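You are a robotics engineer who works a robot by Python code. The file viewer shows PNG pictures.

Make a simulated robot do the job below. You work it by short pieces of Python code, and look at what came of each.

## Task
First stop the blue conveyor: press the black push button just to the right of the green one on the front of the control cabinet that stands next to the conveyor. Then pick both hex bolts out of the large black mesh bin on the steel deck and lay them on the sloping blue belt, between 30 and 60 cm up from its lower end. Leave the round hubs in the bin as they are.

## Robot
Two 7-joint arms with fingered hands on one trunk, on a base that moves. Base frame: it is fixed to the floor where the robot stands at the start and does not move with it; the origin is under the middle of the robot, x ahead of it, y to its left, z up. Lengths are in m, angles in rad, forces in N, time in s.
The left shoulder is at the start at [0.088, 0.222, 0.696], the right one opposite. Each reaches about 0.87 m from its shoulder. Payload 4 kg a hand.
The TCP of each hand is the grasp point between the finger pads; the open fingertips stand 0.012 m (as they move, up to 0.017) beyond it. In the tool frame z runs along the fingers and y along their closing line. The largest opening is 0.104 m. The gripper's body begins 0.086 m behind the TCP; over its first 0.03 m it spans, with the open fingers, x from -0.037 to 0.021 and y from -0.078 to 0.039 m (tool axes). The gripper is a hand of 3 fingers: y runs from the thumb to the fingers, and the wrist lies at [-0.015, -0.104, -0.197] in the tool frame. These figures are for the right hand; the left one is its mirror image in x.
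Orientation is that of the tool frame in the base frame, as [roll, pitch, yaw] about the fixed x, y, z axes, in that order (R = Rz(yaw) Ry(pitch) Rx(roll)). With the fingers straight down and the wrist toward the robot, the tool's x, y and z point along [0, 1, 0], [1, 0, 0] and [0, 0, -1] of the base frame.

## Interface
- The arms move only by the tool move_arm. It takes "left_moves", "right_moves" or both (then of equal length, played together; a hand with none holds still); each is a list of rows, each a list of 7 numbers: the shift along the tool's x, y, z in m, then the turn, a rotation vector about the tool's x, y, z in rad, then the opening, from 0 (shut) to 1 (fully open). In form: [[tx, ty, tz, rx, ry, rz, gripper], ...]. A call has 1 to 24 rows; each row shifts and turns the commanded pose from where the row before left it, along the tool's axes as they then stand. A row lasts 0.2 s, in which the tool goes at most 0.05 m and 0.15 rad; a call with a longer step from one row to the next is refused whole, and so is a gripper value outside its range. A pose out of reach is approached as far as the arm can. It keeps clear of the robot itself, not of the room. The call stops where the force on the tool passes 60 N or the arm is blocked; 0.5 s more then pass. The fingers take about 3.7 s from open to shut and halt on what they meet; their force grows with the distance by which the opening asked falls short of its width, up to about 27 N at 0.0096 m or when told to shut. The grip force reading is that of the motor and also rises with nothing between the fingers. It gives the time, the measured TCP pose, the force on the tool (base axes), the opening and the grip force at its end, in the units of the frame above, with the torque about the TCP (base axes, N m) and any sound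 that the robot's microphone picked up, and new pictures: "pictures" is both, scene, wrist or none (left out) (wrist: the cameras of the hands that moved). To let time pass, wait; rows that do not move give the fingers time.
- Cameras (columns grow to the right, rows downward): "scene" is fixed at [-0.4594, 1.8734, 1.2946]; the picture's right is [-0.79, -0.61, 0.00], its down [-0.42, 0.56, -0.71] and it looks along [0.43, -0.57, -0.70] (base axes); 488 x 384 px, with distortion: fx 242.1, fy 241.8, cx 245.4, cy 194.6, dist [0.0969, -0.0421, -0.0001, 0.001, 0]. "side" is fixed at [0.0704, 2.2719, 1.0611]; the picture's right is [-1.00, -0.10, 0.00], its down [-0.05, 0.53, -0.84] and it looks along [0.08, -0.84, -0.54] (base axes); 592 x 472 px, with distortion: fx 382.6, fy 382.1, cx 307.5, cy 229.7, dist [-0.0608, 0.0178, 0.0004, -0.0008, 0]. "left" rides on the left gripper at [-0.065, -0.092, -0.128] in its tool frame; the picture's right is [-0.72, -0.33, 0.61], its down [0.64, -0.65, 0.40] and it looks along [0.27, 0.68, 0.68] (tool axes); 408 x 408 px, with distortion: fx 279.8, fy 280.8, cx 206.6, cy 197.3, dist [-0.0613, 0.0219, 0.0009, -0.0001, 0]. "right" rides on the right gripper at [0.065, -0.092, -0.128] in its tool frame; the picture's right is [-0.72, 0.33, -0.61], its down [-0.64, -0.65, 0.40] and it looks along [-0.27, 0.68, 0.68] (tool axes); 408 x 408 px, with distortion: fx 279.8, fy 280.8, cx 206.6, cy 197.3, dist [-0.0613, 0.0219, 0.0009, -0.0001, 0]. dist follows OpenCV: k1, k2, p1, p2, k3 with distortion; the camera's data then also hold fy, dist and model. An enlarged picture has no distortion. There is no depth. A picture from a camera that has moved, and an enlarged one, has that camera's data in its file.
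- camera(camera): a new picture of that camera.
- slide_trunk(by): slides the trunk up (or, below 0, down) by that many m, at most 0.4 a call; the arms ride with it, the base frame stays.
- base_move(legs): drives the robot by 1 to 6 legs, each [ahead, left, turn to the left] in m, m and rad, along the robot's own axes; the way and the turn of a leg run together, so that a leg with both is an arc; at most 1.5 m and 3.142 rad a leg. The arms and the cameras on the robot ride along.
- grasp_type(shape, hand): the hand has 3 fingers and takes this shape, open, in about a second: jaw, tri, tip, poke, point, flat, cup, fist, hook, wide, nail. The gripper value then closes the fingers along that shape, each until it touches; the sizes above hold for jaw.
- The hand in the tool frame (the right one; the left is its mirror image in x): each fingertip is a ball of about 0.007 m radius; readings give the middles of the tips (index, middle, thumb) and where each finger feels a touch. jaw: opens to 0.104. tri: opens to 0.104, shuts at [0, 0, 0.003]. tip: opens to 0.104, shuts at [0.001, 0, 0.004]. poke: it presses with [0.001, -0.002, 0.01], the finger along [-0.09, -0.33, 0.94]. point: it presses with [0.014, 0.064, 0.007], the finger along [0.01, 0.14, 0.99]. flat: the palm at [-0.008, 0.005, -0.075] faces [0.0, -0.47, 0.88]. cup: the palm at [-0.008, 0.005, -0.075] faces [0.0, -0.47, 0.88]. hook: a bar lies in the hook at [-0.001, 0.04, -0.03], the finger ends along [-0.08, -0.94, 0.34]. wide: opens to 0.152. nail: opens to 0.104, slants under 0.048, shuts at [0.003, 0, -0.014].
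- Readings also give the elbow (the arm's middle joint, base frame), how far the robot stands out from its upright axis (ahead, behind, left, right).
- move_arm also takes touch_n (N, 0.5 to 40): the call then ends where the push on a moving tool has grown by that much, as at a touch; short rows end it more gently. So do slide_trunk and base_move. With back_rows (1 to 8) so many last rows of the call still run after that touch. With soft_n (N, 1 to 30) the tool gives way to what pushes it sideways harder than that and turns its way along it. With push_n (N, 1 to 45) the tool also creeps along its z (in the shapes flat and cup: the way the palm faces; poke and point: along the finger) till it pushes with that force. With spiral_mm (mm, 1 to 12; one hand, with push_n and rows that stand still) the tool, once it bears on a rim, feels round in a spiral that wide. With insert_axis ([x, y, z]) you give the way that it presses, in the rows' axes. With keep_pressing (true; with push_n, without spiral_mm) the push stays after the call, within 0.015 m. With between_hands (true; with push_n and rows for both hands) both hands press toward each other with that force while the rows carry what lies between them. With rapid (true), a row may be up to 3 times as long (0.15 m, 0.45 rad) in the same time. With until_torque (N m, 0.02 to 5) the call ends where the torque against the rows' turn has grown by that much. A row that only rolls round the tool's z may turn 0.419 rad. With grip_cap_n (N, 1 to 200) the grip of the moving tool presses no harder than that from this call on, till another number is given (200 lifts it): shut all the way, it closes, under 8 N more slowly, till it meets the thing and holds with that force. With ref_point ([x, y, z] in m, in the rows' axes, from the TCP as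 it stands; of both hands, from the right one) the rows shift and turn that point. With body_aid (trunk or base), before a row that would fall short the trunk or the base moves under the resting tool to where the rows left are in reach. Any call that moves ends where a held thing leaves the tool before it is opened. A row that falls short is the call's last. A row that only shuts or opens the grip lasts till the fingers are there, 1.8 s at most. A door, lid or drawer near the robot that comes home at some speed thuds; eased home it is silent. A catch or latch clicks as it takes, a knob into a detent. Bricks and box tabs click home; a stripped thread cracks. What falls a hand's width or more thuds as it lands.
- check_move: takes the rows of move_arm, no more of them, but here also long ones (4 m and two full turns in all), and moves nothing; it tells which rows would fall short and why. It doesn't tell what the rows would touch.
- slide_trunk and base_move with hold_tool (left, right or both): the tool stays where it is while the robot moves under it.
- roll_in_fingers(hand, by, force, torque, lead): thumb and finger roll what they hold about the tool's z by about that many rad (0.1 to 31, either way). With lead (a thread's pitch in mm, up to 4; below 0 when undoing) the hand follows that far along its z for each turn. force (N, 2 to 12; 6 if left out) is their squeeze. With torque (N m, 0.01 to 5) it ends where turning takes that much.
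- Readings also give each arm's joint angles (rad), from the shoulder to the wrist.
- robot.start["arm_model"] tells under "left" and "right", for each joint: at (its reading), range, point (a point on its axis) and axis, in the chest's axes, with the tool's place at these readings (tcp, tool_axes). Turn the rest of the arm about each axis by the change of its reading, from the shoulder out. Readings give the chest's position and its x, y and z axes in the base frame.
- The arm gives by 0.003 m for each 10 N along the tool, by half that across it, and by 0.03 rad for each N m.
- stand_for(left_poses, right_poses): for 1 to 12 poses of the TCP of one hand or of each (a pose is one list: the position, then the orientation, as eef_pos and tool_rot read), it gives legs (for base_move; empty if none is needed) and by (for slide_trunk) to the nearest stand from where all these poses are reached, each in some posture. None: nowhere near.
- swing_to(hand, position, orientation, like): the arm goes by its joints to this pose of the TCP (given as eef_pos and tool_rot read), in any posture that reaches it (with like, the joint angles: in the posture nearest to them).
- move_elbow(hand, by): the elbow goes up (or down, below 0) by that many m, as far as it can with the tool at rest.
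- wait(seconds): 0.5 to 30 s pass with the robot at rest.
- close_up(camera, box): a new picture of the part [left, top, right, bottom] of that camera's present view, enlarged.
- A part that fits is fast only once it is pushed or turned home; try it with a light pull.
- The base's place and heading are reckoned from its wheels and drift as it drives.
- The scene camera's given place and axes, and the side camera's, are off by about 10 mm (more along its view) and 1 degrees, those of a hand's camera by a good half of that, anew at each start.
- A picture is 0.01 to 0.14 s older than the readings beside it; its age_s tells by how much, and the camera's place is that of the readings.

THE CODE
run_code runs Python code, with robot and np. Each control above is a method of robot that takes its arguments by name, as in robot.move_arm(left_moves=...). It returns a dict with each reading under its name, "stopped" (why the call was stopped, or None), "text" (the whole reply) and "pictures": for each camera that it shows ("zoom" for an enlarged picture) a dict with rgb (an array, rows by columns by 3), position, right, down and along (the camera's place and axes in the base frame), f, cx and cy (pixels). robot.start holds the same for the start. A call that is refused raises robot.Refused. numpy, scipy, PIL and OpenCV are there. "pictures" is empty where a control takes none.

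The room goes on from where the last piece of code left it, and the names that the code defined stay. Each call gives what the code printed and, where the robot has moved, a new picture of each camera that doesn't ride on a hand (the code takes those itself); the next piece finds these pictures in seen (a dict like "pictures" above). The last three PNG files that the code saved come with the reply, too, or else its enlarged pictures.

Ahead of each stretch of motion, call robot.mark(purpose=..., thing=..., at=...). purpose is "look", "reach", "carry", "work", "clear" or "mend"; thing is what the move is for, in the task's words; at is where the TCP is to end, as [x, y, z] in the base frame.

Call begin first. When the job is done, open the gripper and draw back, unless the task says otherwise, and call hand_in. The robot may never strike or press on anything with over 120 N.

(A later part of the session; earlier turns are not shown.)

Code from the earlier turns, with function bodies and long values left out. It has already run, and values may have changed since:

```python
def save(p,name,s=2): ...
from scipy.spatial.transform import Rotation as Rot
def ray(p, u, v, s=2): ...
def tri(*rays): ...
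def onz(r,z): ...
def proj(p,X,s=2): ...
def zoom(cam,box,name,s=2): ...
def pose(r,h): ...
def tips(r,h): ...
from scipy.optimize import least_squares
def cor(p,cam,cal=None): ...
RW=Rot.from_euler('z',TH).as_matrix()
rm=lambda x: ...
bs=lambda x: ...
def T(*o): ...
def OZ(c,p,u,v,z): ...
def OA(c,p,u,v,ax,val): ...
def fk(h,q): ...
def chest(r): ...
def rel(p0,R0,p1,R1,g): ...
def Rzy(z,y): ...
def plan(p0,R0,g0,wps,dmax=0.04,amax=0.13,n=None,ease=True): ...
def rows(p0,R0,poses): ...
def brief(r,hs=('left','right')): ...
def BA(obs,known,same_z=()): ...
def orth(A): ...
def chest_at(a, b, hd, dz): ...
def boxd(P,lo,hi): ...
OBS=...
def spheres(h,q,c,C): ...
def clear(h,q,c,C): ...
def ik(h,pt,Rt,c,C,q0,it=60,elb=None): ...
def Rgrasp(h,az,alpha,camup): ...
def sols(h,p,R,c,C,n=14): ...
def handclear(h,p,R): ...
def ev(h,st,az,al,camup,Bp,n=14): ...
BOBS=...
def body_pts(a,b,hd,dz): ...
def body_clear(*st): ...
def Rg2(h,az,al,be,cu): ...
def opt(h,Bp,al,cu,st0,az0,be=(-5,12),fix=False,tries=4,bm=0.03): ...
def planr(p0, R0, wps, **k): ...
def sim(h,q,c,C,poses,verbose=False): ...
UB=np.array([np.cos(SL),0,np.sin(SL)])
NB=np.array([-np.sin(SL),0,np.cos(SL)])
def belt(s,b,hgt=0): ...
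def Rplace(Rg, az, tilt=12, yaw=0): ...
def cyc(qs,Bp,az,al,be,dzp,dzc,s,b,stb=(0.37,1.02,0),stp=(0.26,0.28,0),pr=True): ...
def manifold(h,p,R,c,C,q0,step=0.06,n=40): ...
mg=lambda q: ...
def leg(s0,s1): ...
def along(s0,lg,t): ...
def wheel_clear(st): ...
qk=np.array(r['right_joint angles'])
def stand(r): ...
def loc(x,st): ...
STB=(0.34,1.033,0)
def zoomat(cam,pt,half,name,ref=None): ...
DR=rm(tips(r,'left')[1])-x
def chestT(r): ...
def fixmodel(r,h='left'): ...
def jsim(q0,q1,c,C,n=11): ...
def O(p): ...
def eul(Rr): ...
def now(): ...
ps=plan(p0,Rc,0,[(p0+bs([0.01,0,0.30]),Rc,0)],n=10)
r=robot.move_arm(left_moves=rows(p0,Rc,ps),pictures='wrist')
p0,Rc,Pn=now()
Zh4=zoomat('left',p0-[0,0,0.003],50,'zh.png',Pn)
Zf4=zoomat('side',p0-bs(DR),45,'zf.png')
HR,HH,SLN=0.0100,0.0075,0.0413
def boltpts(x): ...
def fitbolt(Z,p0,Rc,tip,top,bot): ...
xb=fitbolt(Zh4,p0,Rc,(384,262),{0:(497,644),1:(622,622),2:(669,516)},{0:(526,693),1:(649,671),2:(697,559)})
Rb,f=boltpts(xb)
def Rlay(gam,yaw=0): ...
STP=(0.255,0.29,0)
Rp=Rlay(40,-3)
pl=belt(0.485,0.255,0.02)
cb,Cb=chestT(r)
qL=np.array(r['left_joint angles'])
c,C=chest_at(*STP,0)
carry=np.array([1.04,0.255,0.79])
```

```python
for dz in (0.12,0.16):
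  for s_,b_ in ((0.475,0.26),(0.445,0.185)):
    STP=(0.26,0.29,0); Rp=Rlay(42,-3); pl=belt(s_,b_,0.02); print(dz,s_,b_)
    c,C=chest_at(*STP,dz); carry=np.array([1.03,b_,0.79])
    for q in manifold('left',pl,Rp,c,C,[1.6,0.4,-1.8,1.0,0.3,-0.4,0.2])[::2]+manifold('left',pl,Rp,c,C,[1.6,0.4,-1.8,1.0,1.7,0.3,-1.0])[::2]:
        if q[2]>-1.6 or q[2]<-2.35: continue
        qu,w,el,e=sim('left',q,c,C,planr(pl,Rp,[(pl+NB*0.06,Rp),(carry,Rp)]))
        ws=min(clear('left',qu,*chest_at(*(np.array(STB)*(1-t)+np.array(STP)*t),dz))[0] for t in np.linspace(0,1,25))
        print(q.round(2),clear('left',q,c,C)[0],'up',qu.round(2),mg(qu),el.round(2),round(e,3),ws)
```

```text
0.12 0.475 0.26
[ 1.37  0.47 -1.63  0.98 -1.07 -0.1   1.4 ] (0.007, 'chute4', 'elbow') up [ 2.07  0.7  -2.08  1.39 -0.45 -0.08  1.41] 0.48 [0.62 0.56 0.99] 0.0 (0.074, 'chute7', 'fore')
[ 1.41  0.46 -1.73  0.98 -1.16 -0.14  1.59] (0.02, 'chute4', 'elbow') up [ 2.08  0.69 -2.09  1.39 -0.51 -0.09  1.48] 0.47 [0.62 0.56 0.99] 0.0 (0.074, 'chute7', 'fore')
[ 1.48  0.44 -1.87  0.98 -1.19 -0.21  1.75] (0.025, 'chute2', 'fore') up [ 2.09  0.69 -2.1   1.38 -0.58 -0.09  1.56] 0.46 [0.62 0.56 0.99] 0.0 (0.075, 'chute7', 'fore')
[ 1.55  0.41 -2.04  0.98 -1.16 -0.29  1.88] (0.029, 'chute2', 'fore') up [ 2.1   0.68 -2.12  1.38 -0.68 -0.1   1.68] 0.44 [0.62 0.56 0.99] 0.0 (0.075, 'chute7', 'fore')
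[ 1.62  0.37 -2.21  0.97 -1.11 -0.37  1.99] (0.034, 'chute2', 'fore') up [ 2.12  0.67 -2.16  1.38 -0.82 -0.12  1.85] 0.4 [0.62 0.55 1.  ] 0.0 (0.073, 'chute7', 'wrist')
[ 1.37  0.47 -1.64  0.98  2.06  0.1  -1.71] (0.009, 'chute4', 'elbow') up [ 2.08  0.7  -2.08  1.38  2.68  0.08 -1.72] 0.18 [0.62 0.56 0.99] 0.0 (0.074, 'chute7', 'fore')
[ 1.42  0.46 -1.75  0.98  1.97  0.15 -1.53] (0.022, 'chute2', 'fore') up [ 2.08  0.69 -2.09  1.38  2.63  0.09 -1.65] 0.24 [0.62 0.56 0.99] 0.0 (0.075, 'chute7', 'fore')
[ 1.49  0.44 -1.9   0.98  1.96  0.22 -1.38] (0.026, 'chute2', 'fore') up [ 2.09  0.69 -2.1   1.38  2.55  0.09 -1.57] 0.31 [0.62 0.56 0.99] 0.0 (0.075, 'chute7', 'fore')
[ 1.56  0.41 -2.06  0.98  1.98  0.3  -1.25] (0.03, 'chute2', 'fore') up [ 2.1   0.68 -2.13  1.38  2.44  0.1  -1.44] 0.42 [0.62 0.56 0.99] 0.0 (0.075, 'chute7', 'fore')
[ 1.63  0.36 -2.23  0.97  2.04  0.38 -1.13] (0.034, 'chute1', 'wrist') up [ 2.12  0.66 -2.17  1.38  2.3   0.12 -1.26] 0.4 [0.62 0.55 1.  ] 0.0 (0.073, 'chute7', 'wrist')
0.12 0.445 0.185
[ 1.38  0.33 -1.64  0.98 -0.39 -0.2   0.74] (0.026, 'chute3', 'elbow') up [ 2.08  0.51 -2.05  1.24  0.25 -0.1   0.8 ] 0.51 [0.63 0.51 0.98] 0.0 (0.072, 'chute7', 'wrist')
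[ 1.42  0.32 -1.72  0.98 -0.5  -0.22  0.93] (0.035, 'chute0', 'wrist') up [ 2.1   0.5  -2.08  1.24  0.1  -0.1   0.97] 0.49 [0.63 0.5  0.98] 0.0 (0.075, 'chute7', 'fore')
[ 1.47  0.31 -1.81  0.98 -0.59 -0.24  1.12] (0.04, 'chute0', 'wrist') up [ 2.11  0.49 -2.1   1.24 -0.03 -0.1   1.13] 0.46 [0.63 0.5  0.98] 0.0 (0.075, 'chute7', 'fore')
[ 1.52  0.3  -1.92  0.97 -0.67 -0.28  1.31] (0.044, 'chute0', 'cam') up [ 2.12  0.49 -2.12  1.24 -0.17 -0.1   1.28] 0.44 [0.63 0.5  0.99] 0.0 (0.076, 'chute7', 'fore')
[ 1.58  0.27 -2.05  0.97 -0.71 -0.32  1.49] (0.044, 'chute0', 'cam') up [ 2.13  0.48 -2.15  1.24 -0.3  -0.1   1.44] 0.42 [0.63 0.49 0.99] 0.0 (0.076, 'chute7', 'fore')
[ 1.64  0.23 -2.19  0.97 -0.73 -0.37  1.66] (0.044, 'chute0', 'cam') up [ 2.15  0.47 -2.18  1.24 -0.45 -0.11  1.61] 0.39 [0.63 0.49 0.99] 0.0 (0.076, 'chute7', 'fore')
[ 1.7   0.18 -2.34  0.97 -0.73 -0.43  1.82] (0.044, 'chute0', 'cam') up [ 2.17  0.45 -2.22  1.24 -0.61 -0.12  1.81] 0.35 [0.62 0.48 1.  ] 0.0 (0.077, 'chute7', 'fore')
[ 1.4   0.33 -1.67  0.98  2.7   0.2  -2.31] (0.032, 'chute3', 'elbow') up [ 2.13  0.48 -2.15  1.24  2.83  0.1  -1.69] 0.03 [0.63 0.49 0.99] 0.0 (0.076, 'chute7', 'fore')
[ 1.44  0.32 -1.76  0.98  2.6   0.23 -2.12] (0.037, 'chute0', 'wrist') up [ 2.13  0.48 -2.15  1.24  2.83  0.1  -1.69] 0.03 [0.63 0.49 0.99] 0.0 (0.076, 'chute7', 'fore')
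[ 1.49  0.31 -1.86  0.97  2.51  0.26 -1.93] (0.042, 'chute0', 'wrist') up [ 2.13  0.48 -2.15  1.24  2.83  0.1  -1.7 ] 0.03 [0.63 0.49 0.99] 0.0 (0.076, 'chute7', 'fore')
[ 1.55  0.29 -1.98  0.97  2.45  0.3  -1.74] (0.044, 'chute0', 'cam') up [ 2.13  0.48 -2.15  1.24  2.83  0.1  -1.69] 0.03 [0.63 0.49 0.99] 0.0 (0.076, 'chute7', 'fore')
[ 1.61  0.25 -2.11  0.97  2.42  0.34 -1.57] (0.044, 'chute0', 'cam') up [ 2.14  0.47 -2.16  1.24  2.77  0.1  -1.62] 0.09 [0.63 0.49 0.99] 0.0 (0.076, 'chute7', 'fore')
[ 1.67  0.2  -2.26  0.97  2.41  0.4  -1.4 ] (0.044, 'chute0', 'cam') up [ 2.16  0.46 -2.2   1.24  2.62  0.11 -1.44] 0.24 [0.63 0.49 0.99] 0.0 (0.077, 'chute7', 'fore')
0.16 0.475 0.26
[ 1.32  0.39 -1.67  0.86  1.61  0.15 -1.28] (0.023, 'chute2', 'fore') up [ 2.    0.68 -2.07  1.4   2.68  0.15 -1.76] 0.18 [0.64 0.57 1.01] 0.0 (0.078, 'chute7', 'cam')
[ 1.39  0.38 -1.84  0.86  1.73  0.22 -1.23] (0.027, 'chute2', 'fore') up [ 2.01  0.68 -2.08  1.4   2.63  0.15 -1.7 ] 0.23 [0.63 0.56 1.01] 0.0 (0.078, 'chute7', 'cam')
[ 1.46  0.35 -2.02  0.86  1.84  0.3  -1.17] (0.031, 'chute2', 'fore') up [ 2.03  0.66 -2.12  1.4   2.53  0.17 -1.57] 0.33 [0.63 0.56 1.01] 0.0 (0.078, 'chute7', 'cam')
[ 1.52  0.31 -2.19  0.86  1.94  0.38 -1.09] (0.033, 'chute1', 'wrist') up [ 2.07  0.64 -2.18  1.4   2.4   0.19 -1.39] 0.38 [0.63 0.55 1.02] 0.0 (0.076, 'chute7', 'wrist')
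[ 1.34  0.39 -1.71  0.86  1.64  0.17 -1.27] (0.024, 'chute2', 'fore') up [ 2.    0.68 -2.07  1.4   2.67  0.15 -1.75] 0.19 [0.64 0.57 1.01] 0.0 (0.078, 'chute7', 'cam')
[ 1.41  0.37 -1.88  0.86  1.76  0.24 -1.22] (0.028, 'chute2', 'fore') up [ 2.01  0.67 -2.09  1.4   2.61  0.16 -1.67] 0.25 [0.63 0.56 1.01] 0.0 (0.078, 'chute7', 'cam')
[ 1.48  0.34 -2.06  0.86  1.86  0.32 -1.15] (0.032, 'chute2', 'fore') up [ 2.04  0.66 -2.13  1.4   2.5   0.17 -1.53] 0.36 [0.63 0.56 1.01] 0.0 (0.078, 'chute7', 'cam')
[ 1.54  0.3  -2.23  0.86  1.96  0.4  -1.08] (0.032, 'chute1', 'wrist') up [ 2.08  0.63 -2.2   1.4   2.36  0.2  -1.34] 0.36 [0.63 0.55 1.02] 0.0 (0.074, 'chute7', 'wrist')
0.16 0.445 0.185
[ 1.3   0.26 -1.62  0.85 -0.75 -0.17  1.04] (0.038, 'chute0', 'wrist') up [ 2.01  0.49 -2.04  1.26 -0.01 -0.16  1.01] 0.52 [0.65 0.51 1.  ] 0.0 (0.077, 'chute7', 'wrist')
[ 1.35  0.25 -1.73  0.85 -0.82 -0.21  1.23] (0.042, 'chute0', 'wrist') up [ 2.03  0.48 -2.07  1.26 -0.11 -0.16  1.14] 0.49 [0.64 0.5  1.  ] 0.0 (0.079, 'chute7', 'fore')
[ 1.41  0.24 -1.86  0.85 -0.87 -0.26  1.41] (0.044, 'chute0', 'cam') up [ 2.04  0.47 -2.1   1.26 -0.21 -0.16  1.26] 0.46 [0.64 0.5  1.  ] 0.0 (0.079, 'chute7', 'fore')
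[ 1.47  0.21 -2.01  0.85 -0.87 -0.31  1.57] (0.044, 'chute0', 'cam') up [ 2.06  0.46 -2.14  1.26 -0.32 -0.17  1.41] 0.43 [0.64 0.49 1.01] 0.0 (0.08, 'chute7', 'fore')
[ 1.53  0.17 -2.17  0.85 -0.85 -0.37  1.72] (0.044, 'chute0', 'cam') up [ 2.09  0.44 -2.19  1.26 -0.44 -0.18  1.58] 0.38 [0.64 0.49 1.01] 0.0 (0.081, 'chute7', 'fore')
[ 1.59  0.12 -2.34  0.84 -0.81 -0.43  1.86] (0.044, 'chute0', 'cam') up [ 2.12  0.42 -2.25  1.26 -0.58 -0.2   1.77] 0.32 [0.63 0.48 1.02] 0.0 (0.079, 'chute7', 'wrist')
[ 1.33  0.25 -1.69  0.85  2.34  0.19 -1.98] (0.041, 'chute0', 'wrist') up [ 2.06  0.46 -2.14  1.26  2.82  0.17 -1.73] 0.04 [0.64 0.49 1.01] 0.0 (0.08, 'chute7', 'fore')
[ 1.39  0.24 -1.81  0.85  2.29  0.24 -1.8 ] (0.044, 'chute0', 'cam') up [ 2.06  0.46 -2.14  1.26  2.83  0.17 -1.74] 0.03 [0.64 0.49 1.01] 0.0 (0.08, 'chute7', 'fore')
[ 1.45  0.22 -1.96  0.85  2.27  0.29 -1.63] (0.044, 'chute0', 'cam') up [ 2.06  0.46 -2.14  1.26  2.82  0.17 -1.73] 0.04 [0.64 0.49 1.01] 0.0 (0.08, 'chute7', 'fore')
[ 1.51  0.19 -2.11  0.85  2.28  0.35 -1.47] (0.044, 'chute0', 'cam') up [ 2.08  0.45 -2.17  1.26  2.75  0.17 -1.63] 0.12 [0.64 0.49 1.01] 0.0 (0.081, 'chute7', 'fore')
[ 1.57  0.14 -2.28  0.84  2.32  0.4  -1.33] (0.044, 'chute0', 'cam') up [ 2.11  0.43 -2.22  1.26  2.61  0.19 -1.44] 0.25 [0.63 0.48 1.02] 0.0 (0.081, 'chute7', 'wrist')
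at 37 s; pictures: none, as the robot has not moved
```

```python
def Rlay2(ax,tau,rho,yaw=0):
    t=np.radians(tau); d2=UB*np.cos(t)-NB*np.sin(t)
    A=Rzy(ax,[0,1,0]); B=Rzy(d2,[0,-1,0])
    return Rot.from_rotvec(NB*np.radians(yaw)).as_matrix()@Rot.from_rotvec(d2*np.radians(rho)).as_matrix()@B@A.T
axb=boltpts(xb)[0][:,2]
for dz in (0.12,):
 for rho in (22,):
  for s_,b_ in ((0.475,0.29),(0.445,0.21)):
    STP=(0.26,0.29,0); Rp=Rlay2(axb,19,rho); pl=belt(s_,b_,0.02); print(dz,rho,s_,b_,'wrist',pl+Rp@[0.015,-0.104,-0.197])
    c,C=chest_at(*STP,dz); carry=np.array([1.03,b_,0.76])
    for q in manifold('left',pl,Rp,c,C,[1.6,0.4,-1.8,1.0,-0.8,-0.4,1.2])[::2]+manifold('left',pl,Rp,c,C,[1.6,0.4,-1.8,1.0,1.7,0.3,-1.0])[::2]:
        if q[2]>-1.6 or q[2]<-2.35: continue
        qu,w,el,e=sim('left',q,c,C,planr(pl,Rp,[(pl+NB*0.06,Rp),(carry,Rp)]))
        ws=min(clear('left',qu,*chest_at(*(np.array(STB)*(1-t)+np.array(STP)*t),dz))[0] for t in np.linspace(0,1,25))
        print(q.round(2),clear('left',q,c,C)[0],'up',qu.round(2),mg(qu),el.round(2),round(e,3),ws)
```

```text
0.12 22 0.475 0.29 wrist [0.8922 0.3627 0.6614]
[ 1.41  0.5  -1.61  1.05  0.79 -0.25 -0.71] (0.021, 'chute4', 'elbow') up [ 1.79  0.76 -1.61  1.39  1.25 -0.49 -0.89] 0.95 [0.64 0.6  0.92] 0.0 (0.057, 'chute7', 'elbow')
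[ 1.46  0.49 -1.72  1.05  0.7  -0.21 -0.52] (0.036, 'chute4', 'elbow') up [ 1.96  0.73 -1.88  1.39  1.33 -0.33 -0.78] 0.69 [0.63 0.58 0.96] 0.0 (0.057, 'chute7', 'wrist')
[ 1.51  0.48 -1.81  1.05  0.6  -0.18 -0.33] (0.041, 'chute1', 'wrist') up [ 2.18  0.61 -2.26  1.39  1.36 -0.09 -0.52] 0.31 [0.62 0.53 1.01] 0.0 (0.054, 'chute7', 'wrist')
[ 1.54  0.47 -1.88  1.05  0.47 -0.16 -0.14] (0.041, 'chute1', 'wrist') up [ 2.22  0.57 -2.35  1.38  1.03 -0.03 -0.11] 0.22 [0.61 0.52 1.02] 0.0 (0.055, 'chute7', 'wrist')
[ 1.57  0.46 -1.94  1.05  0.34 -0.15  0.04] (0.043, 'chute1', 'wrist') up [ 2.23  0.56 -2.36  1.38  0.79 -0.02  0.14] 0.21 [0.61 0.52 1.02] 0.0 (0.058, 'chute7', 'wrist')
[ 1.6   0.45 -1.99  1.05  0.2  -0.14  0.23] (0.045, 'chute1', 'wrist') up [ 2.23  0.56 -2.36  1.38  0.59 -0.02  0.35] 0.2 [0.61 0.52 1.02] 0.0 (0.061, 'chute7', 'wrist')
[ 1.62  0.44 -2.04  1.05  0.06 -0.14  0.42] (0.048, 'chute1', 'wrist') up [ 2.24  0.56 -2.37  1.38  0.4  -0.01  0.54] 0.2 [0.61 0.52 1.02] 0.0 (0.064, 'chute7', 'wrist')
[ 1.64  0.43 -2.09  1.05 -0.08 -0.14  0.6 ] (0.051, 'chute1', 'wrist') up [ 2.24  0.56 -2.37  1.38  0.23 -0.01  0.72] 0.19 [0.61 0.51 1.02] 0.0 (0.068, 'chute7', 'wrist')
[ 1.66  0.41 -2.13  1.05 -0.22 -0.14  0.79] (0.056, 'chute1', 'wrist') up [ 2.24  0.56 -2.38  1.38  0.05 -0.01  0.89] 0.19 [0.61 0.51 1.02] 0.0 (0.072, 'chute7', 'wrist')
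[ 1.68  0.4  -2.19  1.04 -0.36 -0.15  0.98] (0.059, 'chute2', 'fore') up [ 2.24  0.55 -2.38  1.38 -0.11 -0.01  1.06] 0.19 [0.61 0.51 1.02] 0.0 (0.076, 'chute7', 'cam')
[ 1.71  0.38 -2.24  1.04 -0.49 -0.17  1.17] (0.061, 'chute2', 'fore') up [ 2.24  0.55 -2.38  1.38 -0.28 -0.01  1.23] 0.18 [0.61 0.51 1.02] 0.0 (0.076, 'chute7', 'cam')
[ 1.74  0.35 -2.31  1.04 -0.61 -0.19  1.36] (0.063, 'chute2', 'fore') up [ 2.24  0.55 -2.39  1.38 -0.44 -0.01  1.4 ] 0.18 [0.61 0.51 1.02] 0.0 (0.075, 'chute7', 'wrist')
[ 1.69  0.4  -2.19  1.04  2.78  0.15 -2.15] (0.059, 'chute2', 'fore') up [ 2.24  0.55 -2.38  1.38  2.83  0.01 -1.88] 0.03 [0.61 0.51 1.02] 0.0 (0.076, 'chute7', 'cam')
[ 1.71  0.38 -2.25  1.04  2.64  0.17 -1.96] (0.061, 'chute2', 'fore') up [ 2.24  0.55 -2.38  1.38  2.83  0.01 -1.88] 0.03 [0.61 0.51 1.02] 0.0 (0.076, 'chute7', 'cam')
[ 1.74  0.35 -2.32  1.04  2.52  0.19 -1.77] (0.063, 'chute2', 'fore') up [ 2.24  0.55 -2.38  1.38  2.69  0.01 -1.73] 0.17 [0.61 0.51 1.02] 0.0 (0.075, 'chute7', 'wrist')
0.12 22 0.445 0.21 wrist [0.8639 0.2827 0.6514]
[ 1.47  0.34 -1.69  1.03  0.55 -0.34 -0.35] (0.044, 'chute0', 'cam') up [ 1.94  0.53 -1.79  1.23  1.31 -0.42 -0.74] 0.78 [0.65 0.52 0.94] 0.0 (0.061, 'chute7', 'wrist')
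[ 1.53  0.32 -1.81  1.03  0.49 -0.31 -0.17] (0.044, 'chute0', 'cam') up [ 2.12  0.46 -2.11  1.23  1.48 -0.22 -0.63] 0.46 [0.63 0.49 0.98] 0.0 (0.06, 'chute7', 'wrist')
[ 1.58  0.31 -1.92  1.02  0.41 -0.28  0.02] (0.044, 'chute0', 'cam') up [ 2.3   0.28 -2.5   1.22  1.27  0.05 -0.05] 0.06 [0.6  0.43 1.01] 0.0 (0.061, 'chute7', 'wrist')
[ 1.63  0.29 -2.01  1.02  0.32 -0.26  0.21] (0.044, 'chute0', 'cam') up [ 2.29  0.3  -2.47  1.22  0.93  0.03  0.25] 0.1 [0.6  0.43 1.01] 0.0 (0.064, 'chute7', 'wrist')
[ 1.67  0.26 -2.1   1.02  0.22 -0.25  0.41] (0.044, 'chute0', 'cam') up [ 2.28  0.31 -2.46  1.22  0.69  0.02  0.48] 0.11 [0.61 0.44 1.01] 0.0 (0.068, 'chute7', 'wrist')
[ 1.71  0.24 -2.18  1.02  0.11 -0.24  0.6 ] (0.044, 'chute0', 'cam') up [ 2.28  0.31 -2.45  1.22  0.48  0.02  0.69] 0.12 [0.61 0.44 1.01] 0.0 (0.072, 'chute7', 'wrist')
[ 1.74  0.21 -2.26  1.02  0.   -0.24  0.8 ] (0.044, 'chute0', 'cam') up [ 2.28  0.31 -2.44  1.22  0.29  0.02  0.87] 0.12 [0.61 0.44 1.01] 0.0 (0.077, 'chute7', 'wrist')
[ 1.78  0.18 -2.34  1.02 -0.11 -0.24  0.99] (0.044, 'chute0', 'cam') up [ 2.28  0.31 -2.44  1.22  0.11  0.02  1.05] 0.13 [0.61 0.44 1.01] 0.0 (0.078, 'chute7', 'fore')
[ 1.44  0.34 -1.65  1.03  0.56 -0.35 -0.42] (0.043, 'chute4', 'elbow') up [ 1.88  0.54 -1.7   1.23  1.27 -0.48 -0.78] 0.87 [0.65 0.53 0.93] 0.0 (0.061, 'chute7', 'wrist')
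[ 1.51  0.33 -1.77  1.03  0.51 -0.32 -0.23] (0.044, 'chute0', 'cam') up [ 2.05  0.5  -1.98  1.23  1.41 -0.31 -0.67] 0.59 [0.64 0.5  0.97] 0.0 (0.06, 'chute7', 'wrist')
[ 1.56  0.31 -1.88  1.02  0.44 -0.29 -0.05] (0.044, 'chute0', 'cam') up [ 2.32  0.26 -2.54  1.22  1.42  0.08 -0.16] 0.02 [0.6  0.42 1.01] 0.0 (0.06, 'chute7', 'wrist')
[ 1.61  0.29 -1.98  1.02  0.35 -0.27  0.15] (0.044, 'chute0', 'cam') up [ 2.29  0.3  -2.47  1.22  1.04  0.03  0.16] 0.09 [0.6  0.43 1.01] 0.0 (0.063, 'chute7', 'wrist')
[ 1.66  0.27 -2.07  1.02  0.25 -0.25  0.34] (0.044, 'chute0', 'cam') up [ 2.29  0.3  -2.46  1.22  0.77  0.02  0.41] 0.11 [0.61 0.43 1.01] 0.0 (0.067, 'chute7', 'wrist')
[ 1.7   0.25 -2.15  1.02  0.15 -0.24  0.53] (0.044, 'chute0', 'cam') up [ 2.28  0.31 -2.45  1.22  0.56  0.02  0.62] 0.11 [0.61 0.44 1.01] 0.0 (0.071, 'chute7', 'wrist')
[ 1.73  0.22 -2.23  1.02  0.04 -0.24  0.73] (0.044, 'chute0', 'cam') up [ 2.28  0.31 -2.45  1.22  0.36  0.02  0.81] 0.12 [0.61 0.44 1.01] 0.0 (0.075, 'chute7', 'wrist')
[ 1.76  0.19 -2.31  1.02 -0.07 -0.24  0.92] (0.044, 'chute0', 'cam') up [ 2.28  0.31 -2.44  1.22  0.17  0.02  0.99] 0.12 [0.61 0.44 1.01] 0.0 (0.078, 'chute7', 'fore')
at 37 s; pictures: none, as the robot has not moved
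```

```python
DZC=0.14; STP=(0.26,0.29,0); Rp=Rlay2(axb,19,22); carry=np.array([1.03,0.28,0.785]); pl=belt(0.475,0.285,0.02)
c,C=chest_at(*STP,DZC); qc,e=ik('left',carry,Rp,c,C,[2.0,0.72,-1.95,1.39,1.34,-0.3,-0.75]); print(qc,e)
print(sim('left',qc,c,C,planr(carry,Rp,[(pl+NB*0.06,Rp),(pl,Rp)])))
jsim(qL,qc,cb+[0,0,DZC],Cb,7)
r=robot.slide_trunk(by=DZC); brief(r,['left'])
st=stand(r); Cz=Rot.from_euler('z',st[2],degrees=True).as_matrix()
cpos=np.array([st[0],st[1],0])+Cz@(carry-[STP[0],STP[1],0])
if r['stopped'] is None and r['left_grip_width']>0.004:
    r=robot.swing_to(hand='left',position=[float(v) for v in bs(cpos)],orientation=eul(Cz@Rp),like=[float(v) for v in qc]); brief(r); print(r['left_fingertips'],r.get('left_touch'),r.get('heard'))
p0,Rc,Pn=now(); r7=r
Zh6=zoomat('left',p0+Rc@[0.002,0,0.006],50,'zh.png',Pn); Zg6=zoomat('scene',p0-bs(DR),30,'zg.png'); Zf6=zoomat('side',p0-bs(DR),45,'zf.png')
```

```text
[ 2.0067  0.6959 -1.9369  1.3729  1.3781 -0.3022 -0.7621] 1.1743536306814623e-05
(array([ 1.4458,  0.4482, -1.7538,  0.997 ,  0.5927, -0.1847, -0.3969]), (0.043, 'chute1', 'wrist'), array([0.6677, 0.5429, 0.799 ]), np.float64(6.534429739502296e-05))
[0.654 1.543 0.678] [0.738 1.67  0.842] (0.258, 'end', 'knuck')
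[0.745 1.514 0.615] [0.808 1.61  0.807] (0.187, 'end', 'knuck')
[0.848 1.463 0.584] [0.875 1.524 0.798] (0.149, 'far', 'knuck')
[0.954 1.388 0.592] [0.927 1.42  0.812] (0.194, 'end', 'knuck')
[1.046 1.287 0.64 ] [0.955 1.306 0.843] (0.291, 'end', 'cam')
[1.103 1.16  0.715] [0.955 1.193 0.879] (0.272, 'chute7', 'wrist')
[1.106 1.015 0.795] [0.931 1.09  0.913] (0.193, 'chute7', 'wrist')
t 38.9 stopped None base [-0.158, 1.0808, 0.454] trunk [-0.239, 0.701]
left room [0.6519 1.5463 0.6845] F [0.1, 0.1, -0.3] w 0.0073 6.7 elbow [0.4511 1.5662 0.9231] q [0.86, 1.904, -1.22, 1.445, 2.581, -1.749, -1.332]
t 41.9 stopped None base [-0.1581, 1.0809, 0.454] trunk [-0.239, 0.701]
left room [1.1102 1.0212 0.7849] F [-0.1, 0.7, -0.1] w 0.0048 7.1 elbow [0.7223 1.3154 0.9745] q [1.934, 0.698, -1.88, 1.344, 1.382, -0.321, -0.82]
right room [0.8082 0.7574 0.9419] F [-0.4, -0.5, -0.1] w 0.0001 0.0 elbow [0.4983 0.5124 0.9217] q [1.121, 1.679, -0.267, 2.201, 1.456, -1.461, 0.913]
[[-0.0058, 0.01, 0.0037], [0.0105, 0.0051, 0.0033], [0.0002, -0.0104, 0.0027]] [[-0.0038, 0.0048, 0.0024], [0.0059, 0.0023, 0.0077], [0.0003, -0.0047, 0.0036]] None
at 42 s; pictures: scene, side, zh.png, zg.png, zf.png
```

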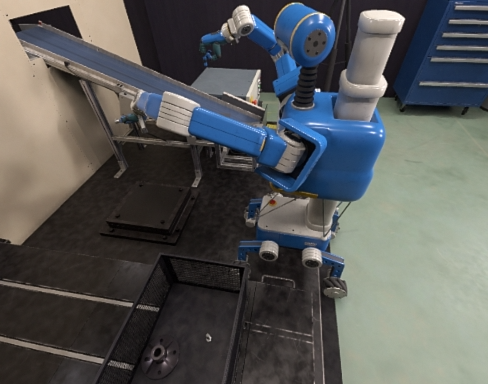

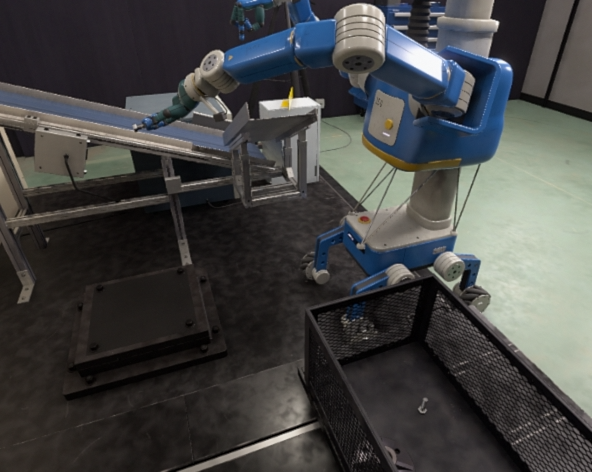

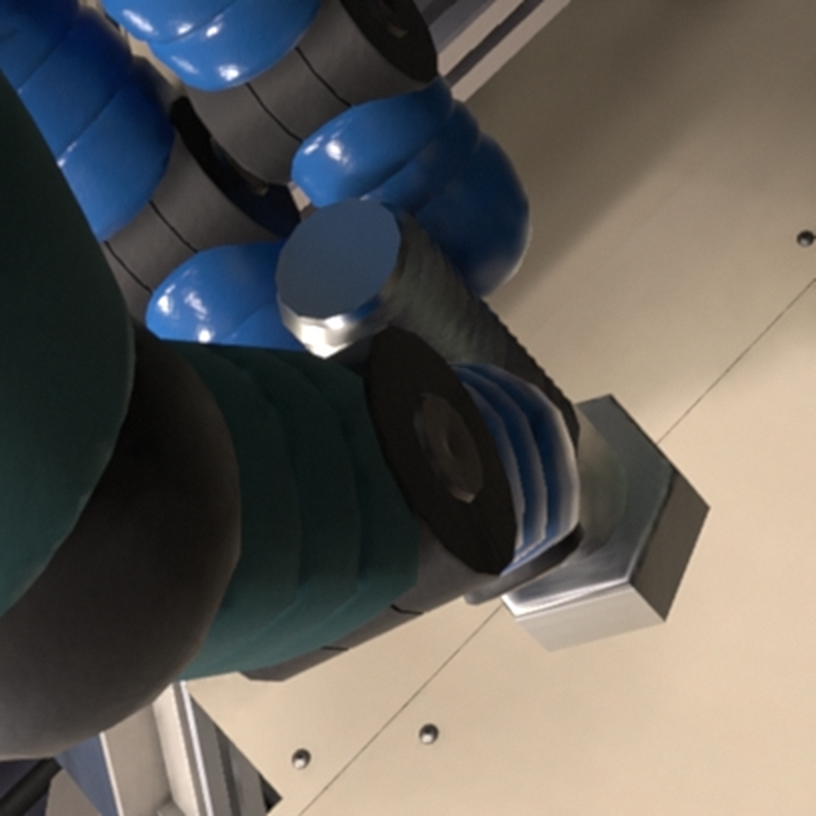

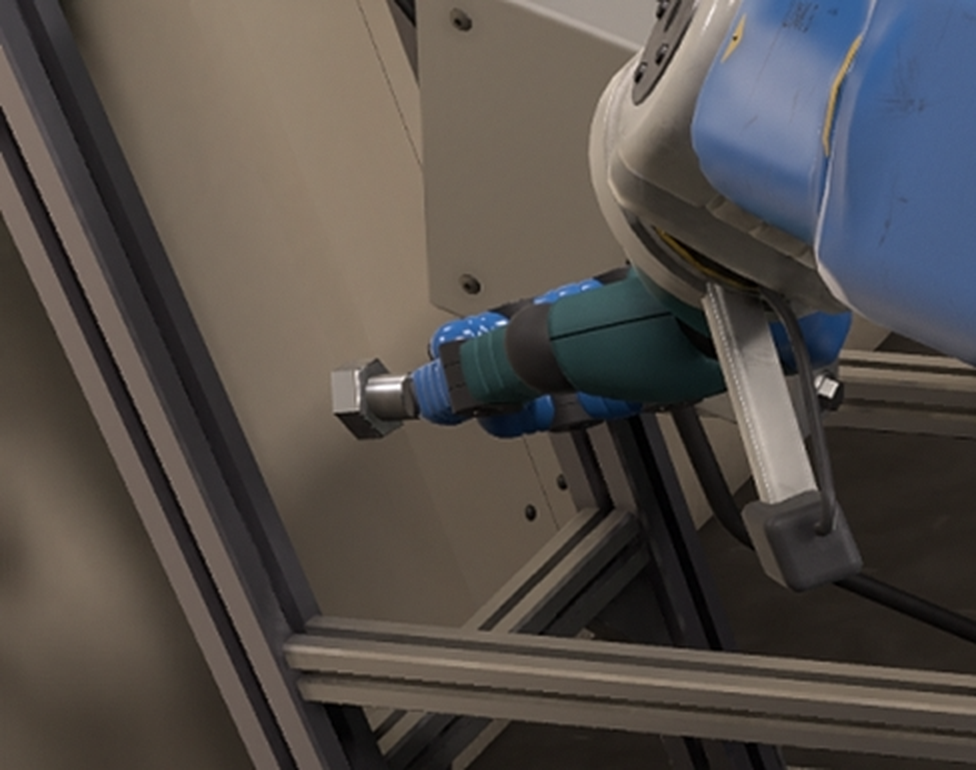

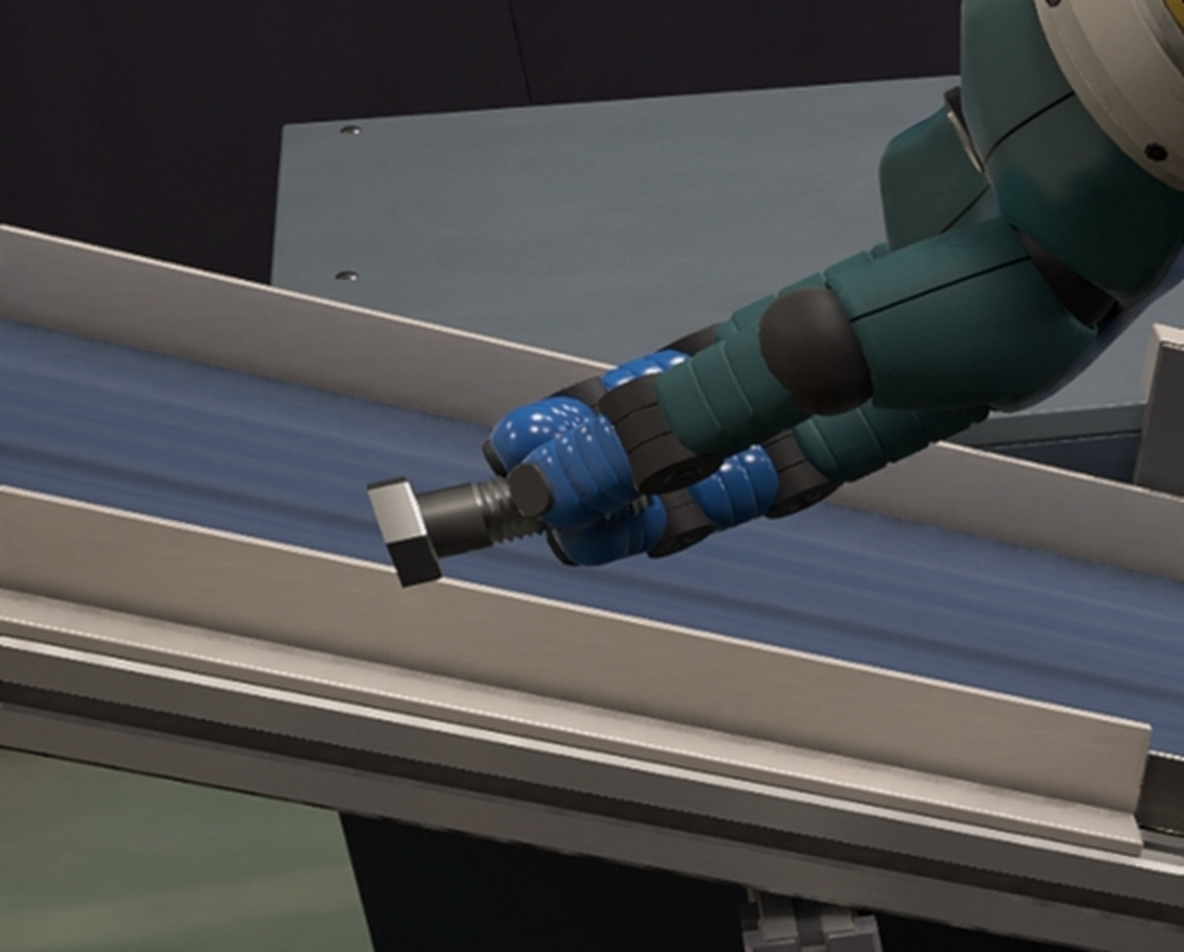

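```python
xb=fitbolt(Zh6,p0,Rc,(339,258),{0:(514,616),1:(630,582),2:(674,468),3:(612,394)},{0:(550,652),1:(665,621),2:(709,509)})
qL=np.array(r['left_joint angles']); st=stand(r); tgtst=(STP[0]+DR[0],STP[1]+DR[1],0); lg=leg(st,tgtst)
print(min(clear('left',qL,*chest_at(*along(st,lg,t),DZC))[0] for t in np.linspace(0,1,30)))
r=robot.base_move(legs=[lg]); brief(r); print(stand(r),r['left_fingertips'],r.get('left_touch'),r.get('heard'))
p0,Rc,Pn=now(); r8=r; PL8=Pn; save(Pn,'l.png')
Zh7=zoomat('left',p0+Rc@[0.002,0,0.006],50,'zh.png',Pn); Zg7=zoomat('scene',p0-bs(DR),30,'zg.png'); Zf7=zoomat('side',p0-bs(DR),45,'zf.png')
print(proj(cor(Zf7,'side'),tips(r,'left')-bs(DR)),proj(cor(Zg7,'scene'),tips(r,'left')-bs(DR)))
```

```text
cost 6.9 tip [-0.0066  0.0004 -0.0129] axis [ 0.2439 -0.0397  0.969 ] alpha 14.1 beta -2.3
(0.07, 'chute7', 'wrist')
t 46.4 stopped None base [0.1114, 0.3664, 0.46] trunk [-0.238, 0.702]
left room [1.0315 0.2725 0.7843] F [0.2, 0.4, 0.3] w 0.005 6.8 elbow [0.6422 0.5583 0.9718] q [1.923, 0.689, -1.878, 1.321, 1.428, -0.314, -0.871]
right room [0.73   0.006  0.9421] F [-0.3, -0.2, 0.7] w 0.0001 0.1 elbow [ 0.4292 -0.2356  0.9206] q [1.127, 1.663, -0.281, 2.19, 1.443, -1.466, 0.906]
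(np.float64(0.2631825666058995), np.float64(0.2781975137105493), np.float64(-0.14394142398212953)) [[-0.0058, 0.01, 0.0037], [0.0105, 0.0051, 0.0033], [0.0002, -0.0104, 0.0027]] [[-0.0041, 0.0064, 0.0031], [0.0059, 0.0033, 0.0066], [-0.0001, -0.0056, 0.0025]] None
[[608.4584 521.7662]
 [580.1319 468.6021]
 [596.49   487.078 ]] [[507.6224 417.6091]
 [489.346  371.5766]
 [483.9152 394.5879]]
at 46 s; pictures: scene, side, zh.png, zg.png, zf.png
```

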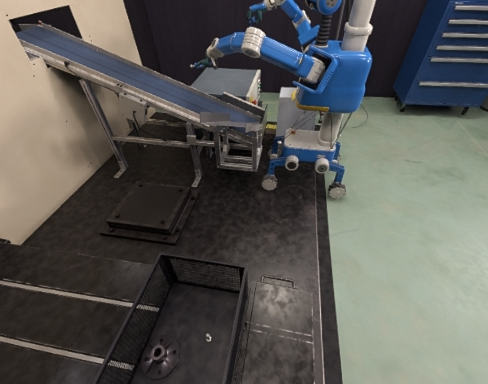

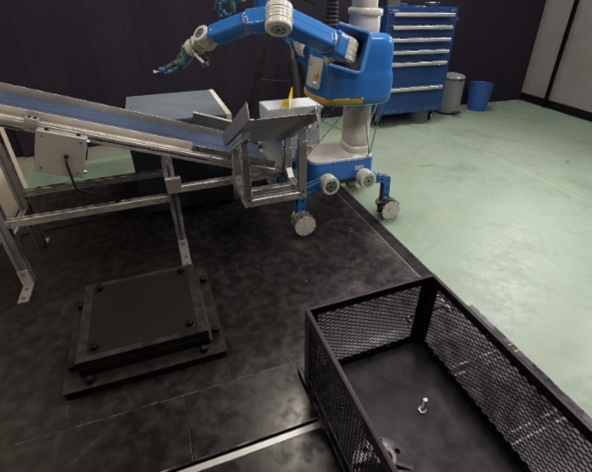

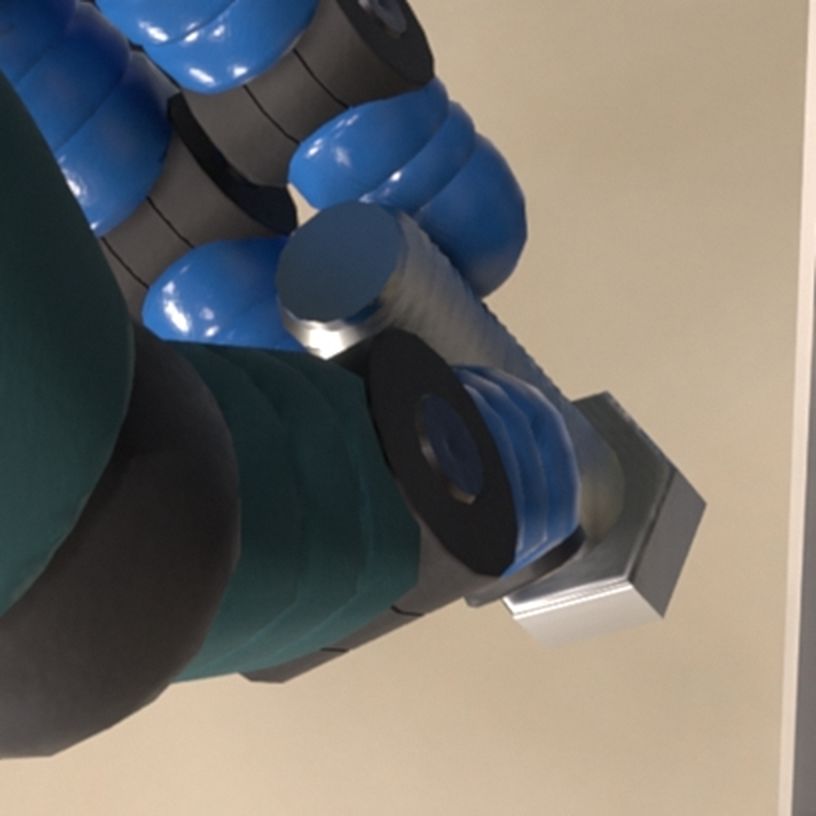

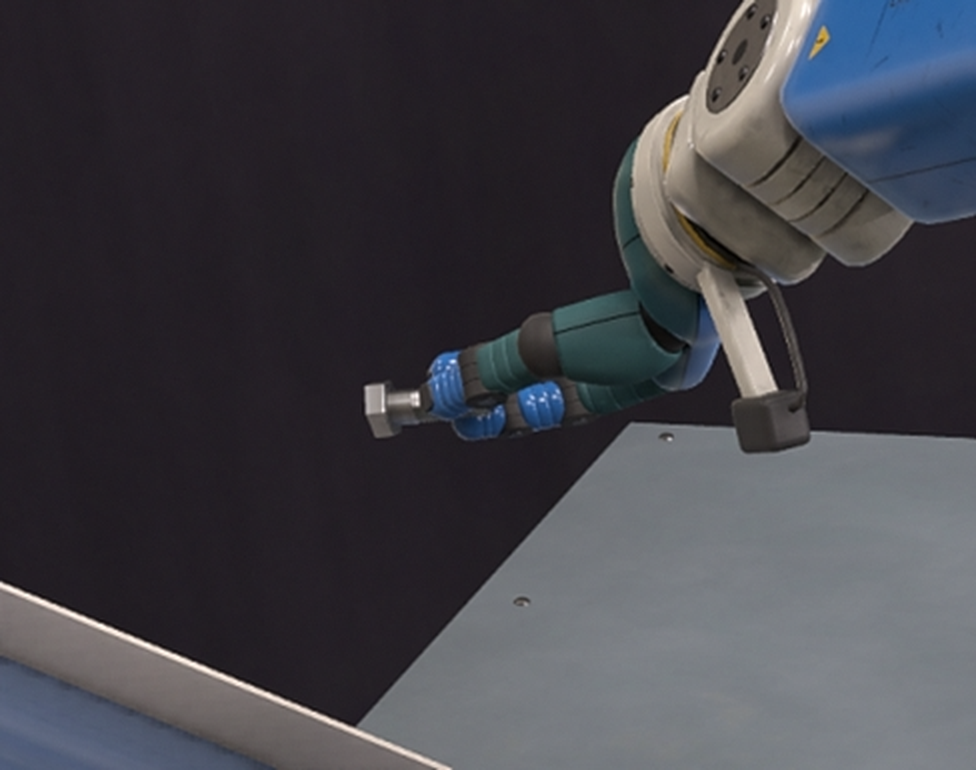

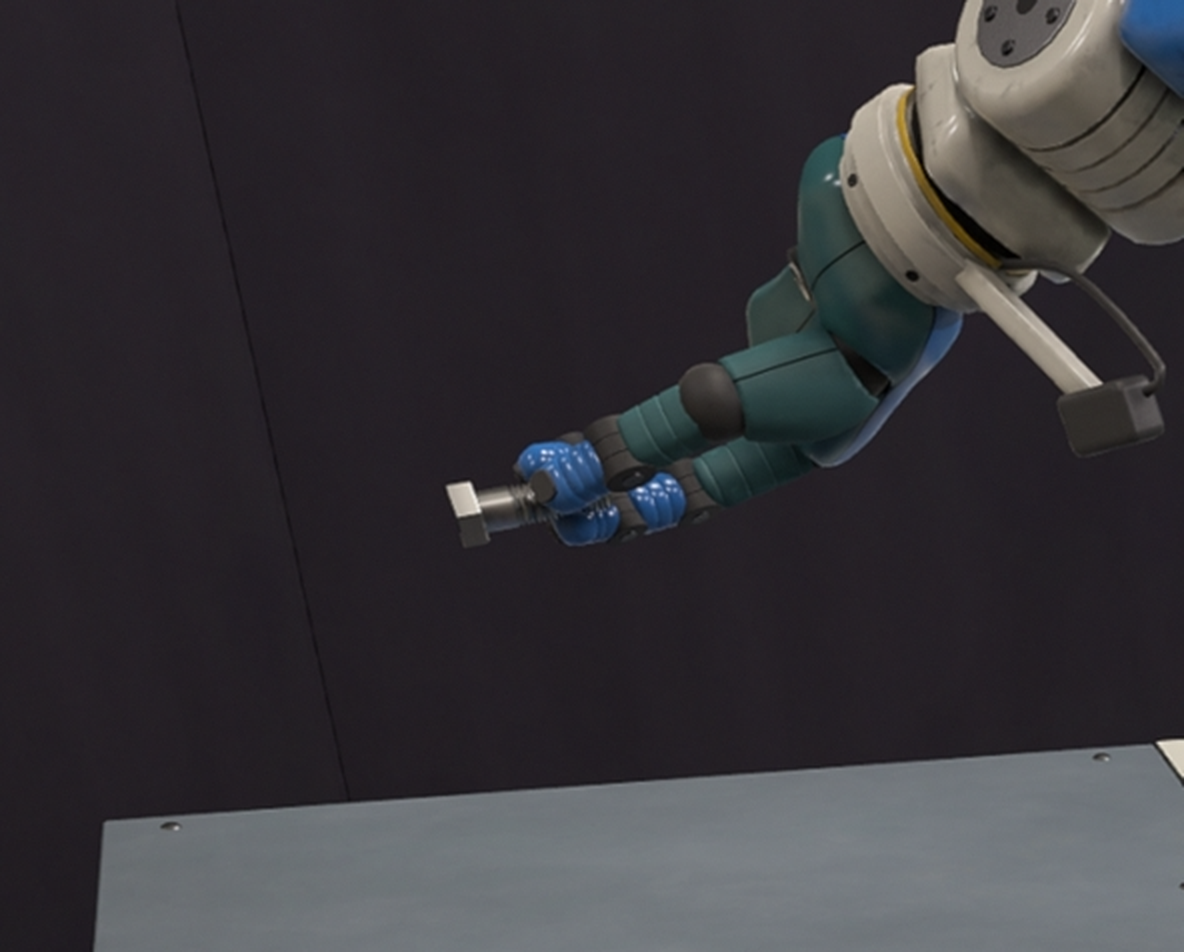

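```python
ds=[]
for i,a,b in ((0,(577,523),(471,422)),(2,(560,487),(445,399))):
    x,e=T(('side',Zf7,*a),('scene',Zg7,*b)); ds.append(rm(tips(r,'left')[i])-x); print(ds[-1],e)
Rb,f=boltpts(xb); x,e=T(('side',Zf7,467,514),('scene',Zg7,383,409)); ds.append(rm(p0+Rc@(xb[:3]+Rb[:,2]*(SLN+HH/2)))-x); print(ds[-1],e)
save(PL8,'l.png')
DR=np.mean(ds,0); DR[2]=0
axb=Rb[:,2]; c,C=chestT(r); qL=np.array(r['left_joint angles'])
def lows(Rp,xb,ft):
    Rb,f=boltpts(xb); n=Rp.T@NB
    return {'head':min(f(k,SLN+HH)@n for k in range(6)),'tip':xb[:3]@n-0.005,'index':np.array(ft[0])@n-0.0075,'dip':np.array([-0.008,0.02,-0.012])@n-0.011,'cam':np.array([-0.069,-0.102,-0.138])@n-0.024,'hex':np.round(sorted(f(k,SLN+HH)@n for k in range(6))[:3],4)}
for tau,rho in ((22,22),(20,28),(24,15)):
    Rp=Rlay2(axb,tau,rho); lw=lows(Rp,xb,r['left_fingertips']); pl=belt(0.48,0.28,-lw['index']+0.002)
    print(tau,rho,{k:np.round(v,4) for k,v in lw.items()},'cam at',pl+Rp@[-0.069,-0.102,-0.138])
    print(sim('left',qL,c,C,planr(rm(p0)-DR,RW.T@Rc,[(pl+NB*0.06,Rp),(pl,Rp)])))
```

```text
[-0.0059 -0.0104 -0.0022] [0.0001, 0.0001]
[-0.007  -0.0094 -0.0021] [0.0004, 0.0004]
[-0.0078 -0.0093 -0.0026] [0.0002, 0.0002]
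22 22 {'head': np.float64(-0.0243), 'tip': np.float64(-0.0024), 'index': np.float64(-0.0173), 'dip': np.float64(-0.0165), 'cam': np.float64(0.0398), 'hex': array([-0.0243, -0.023 , -0.0171])} cam at [0.9251 0.3925 0.5588]
(array([ 1.3471,  0.4508, -1.6229,  0.9991,  0.4198, -0.1868, -0.4098]), (0.024, 'chute4', 'elbow'), array([0.6673, 0.5522, 0.7763]), np.float64(6.192306714646147e-05))
20 28 {'head': np.float64(-0.0235), 'tip': np.float64(-0.0028), 'index': np.float64(-0.018), 'dip': np.float64(-0.0187), 'cam': np.float64(0.0461), 'hex': array([-0.0235, -0.0212, -0.0168])} cam at [0.9245 0.3909 0.566 ]
(array([ 1.3884,  0.4339, -1.6903,  1.0083,  0.4106, -0.2476, -0.4217]), (0.036, 'chute1', 'wrist'), array([0.67  , 0.5437, 0.786 ]), np.float64(5.3435374247819325e-05))
24 15 {'head': np.float64(-0.0249), 'tip': np.float64(-0.0021), 'index': np.float64(-0.0164), 'dip': np.float64(-0.014), 'cam': np.float64(0.0318), 'hex': array([-0.0249, -0.0247, -0.0171])} cam at [0.925  0.3928 0.5492]
(array([ 1.294 ,  0.4624, -1.5398,  0.9849,  0.4167, -0.1212, -0.3865]), (0.01, 'chute4', 'elbow'), array([0.6632, 0.5602, 0.763 ]), np.float64(7.387298851272193e-05))
at 46 s; pictures: l.png
```

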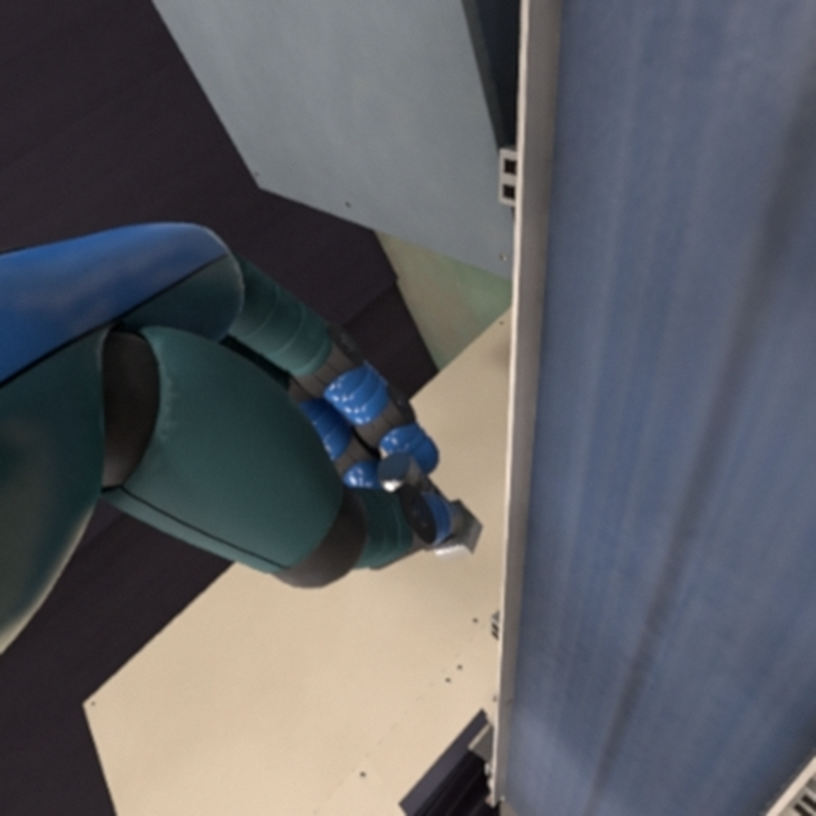

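```python
Rp=Rlay2(axb,22,20); lw=lows(Rp,xb,r['left_fingertips']); print(lw)
sA,bA=0.478,0.27
robot.mark(purpose='carry',thing='first hex bolt',at=[float(v) for v in O(belt(sA,bA,0.019))])
ps=plan(p0,Rc,0,[(O(belt(sA,bA,-lw['head']+0.012)),RW@Rp,0)],n=9)
rw=rows(p0,Rc,ps); print(robot.check_move(left_moves=rw)['text'])
r=robot.move_arm(left_moves=rw,pictures='wrist'); brief(r,['left']); print(r['left_fingertips'],r.get('left_touch'),r.get('heard'))
p0,Rc,Pn=now(); r9=r
Zh8=zoomat('left',p0+Rc@[0.002,0,0.006],60,'zh.png',Pn); Zg8=zoomat('scene',p0-bs(DR)-bs([0.06,0,0]),35,'zg.png'); Zf8=zoomat('side',p0-bs(DR)-bs([0.06,0,0]),50,'zf.png')
print(proj(cor(Zf8,'side'),tips(r,'left')-bs(DR)),proj(cor(Zg8,'scene'),tips(r,'left')-bs(DR)))
```

```text
{'head': np.float64(-0.024243615857710666), 'tip': np.float64(-0.002460221881429917), 'index': np.float64(-0.017047853670702225), 'dip': np.float64(-0.015990008807680138), 'cam': np.float64(0.03613941468535282), 'hex': array([-0.0242, -0.0232, -0.0168])}
every row is in reach
left fingertips at the last pose, as now bent (base frame): [[0.832, 0.697, 0.547], [0.838, 0.699, 0.564], [0.827, 0.714, 0.56]]
t 49.1 stopped None base [0.1113, 0.3665, 0.46] trunk [-0.238, 0.702]
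left room [1.0565 0.2601 0.5563] F [-0.1, 0.4, -1.4] w 0.0046 6.9 elbow [0.6625 0.5417 0.7677] q [1.321, 0.45, -1.566, 1.012, 0.459, -0.197, -0.466]
[[-0.0057, 0.0094, 0.0031], [0.0118, 0.0056, 0.004], [0.0008, -0.0113, 0.0025]] [[-0.0035, 0.0047, 0.003], [0.0069, 0.0017, 0.0051], [-0.0002, -0.0053, 0.0027]] None
[[442.4046 523.8319]
 [416.2419 479.4911]
 [431.8809 503.3052]] [[396.3838 393.1021]
 [381.6359 358.0641]
 [377.2625 381.7936]]
at 49 s; pictures: scene, side, zh.png, zg.png, zf.png
```

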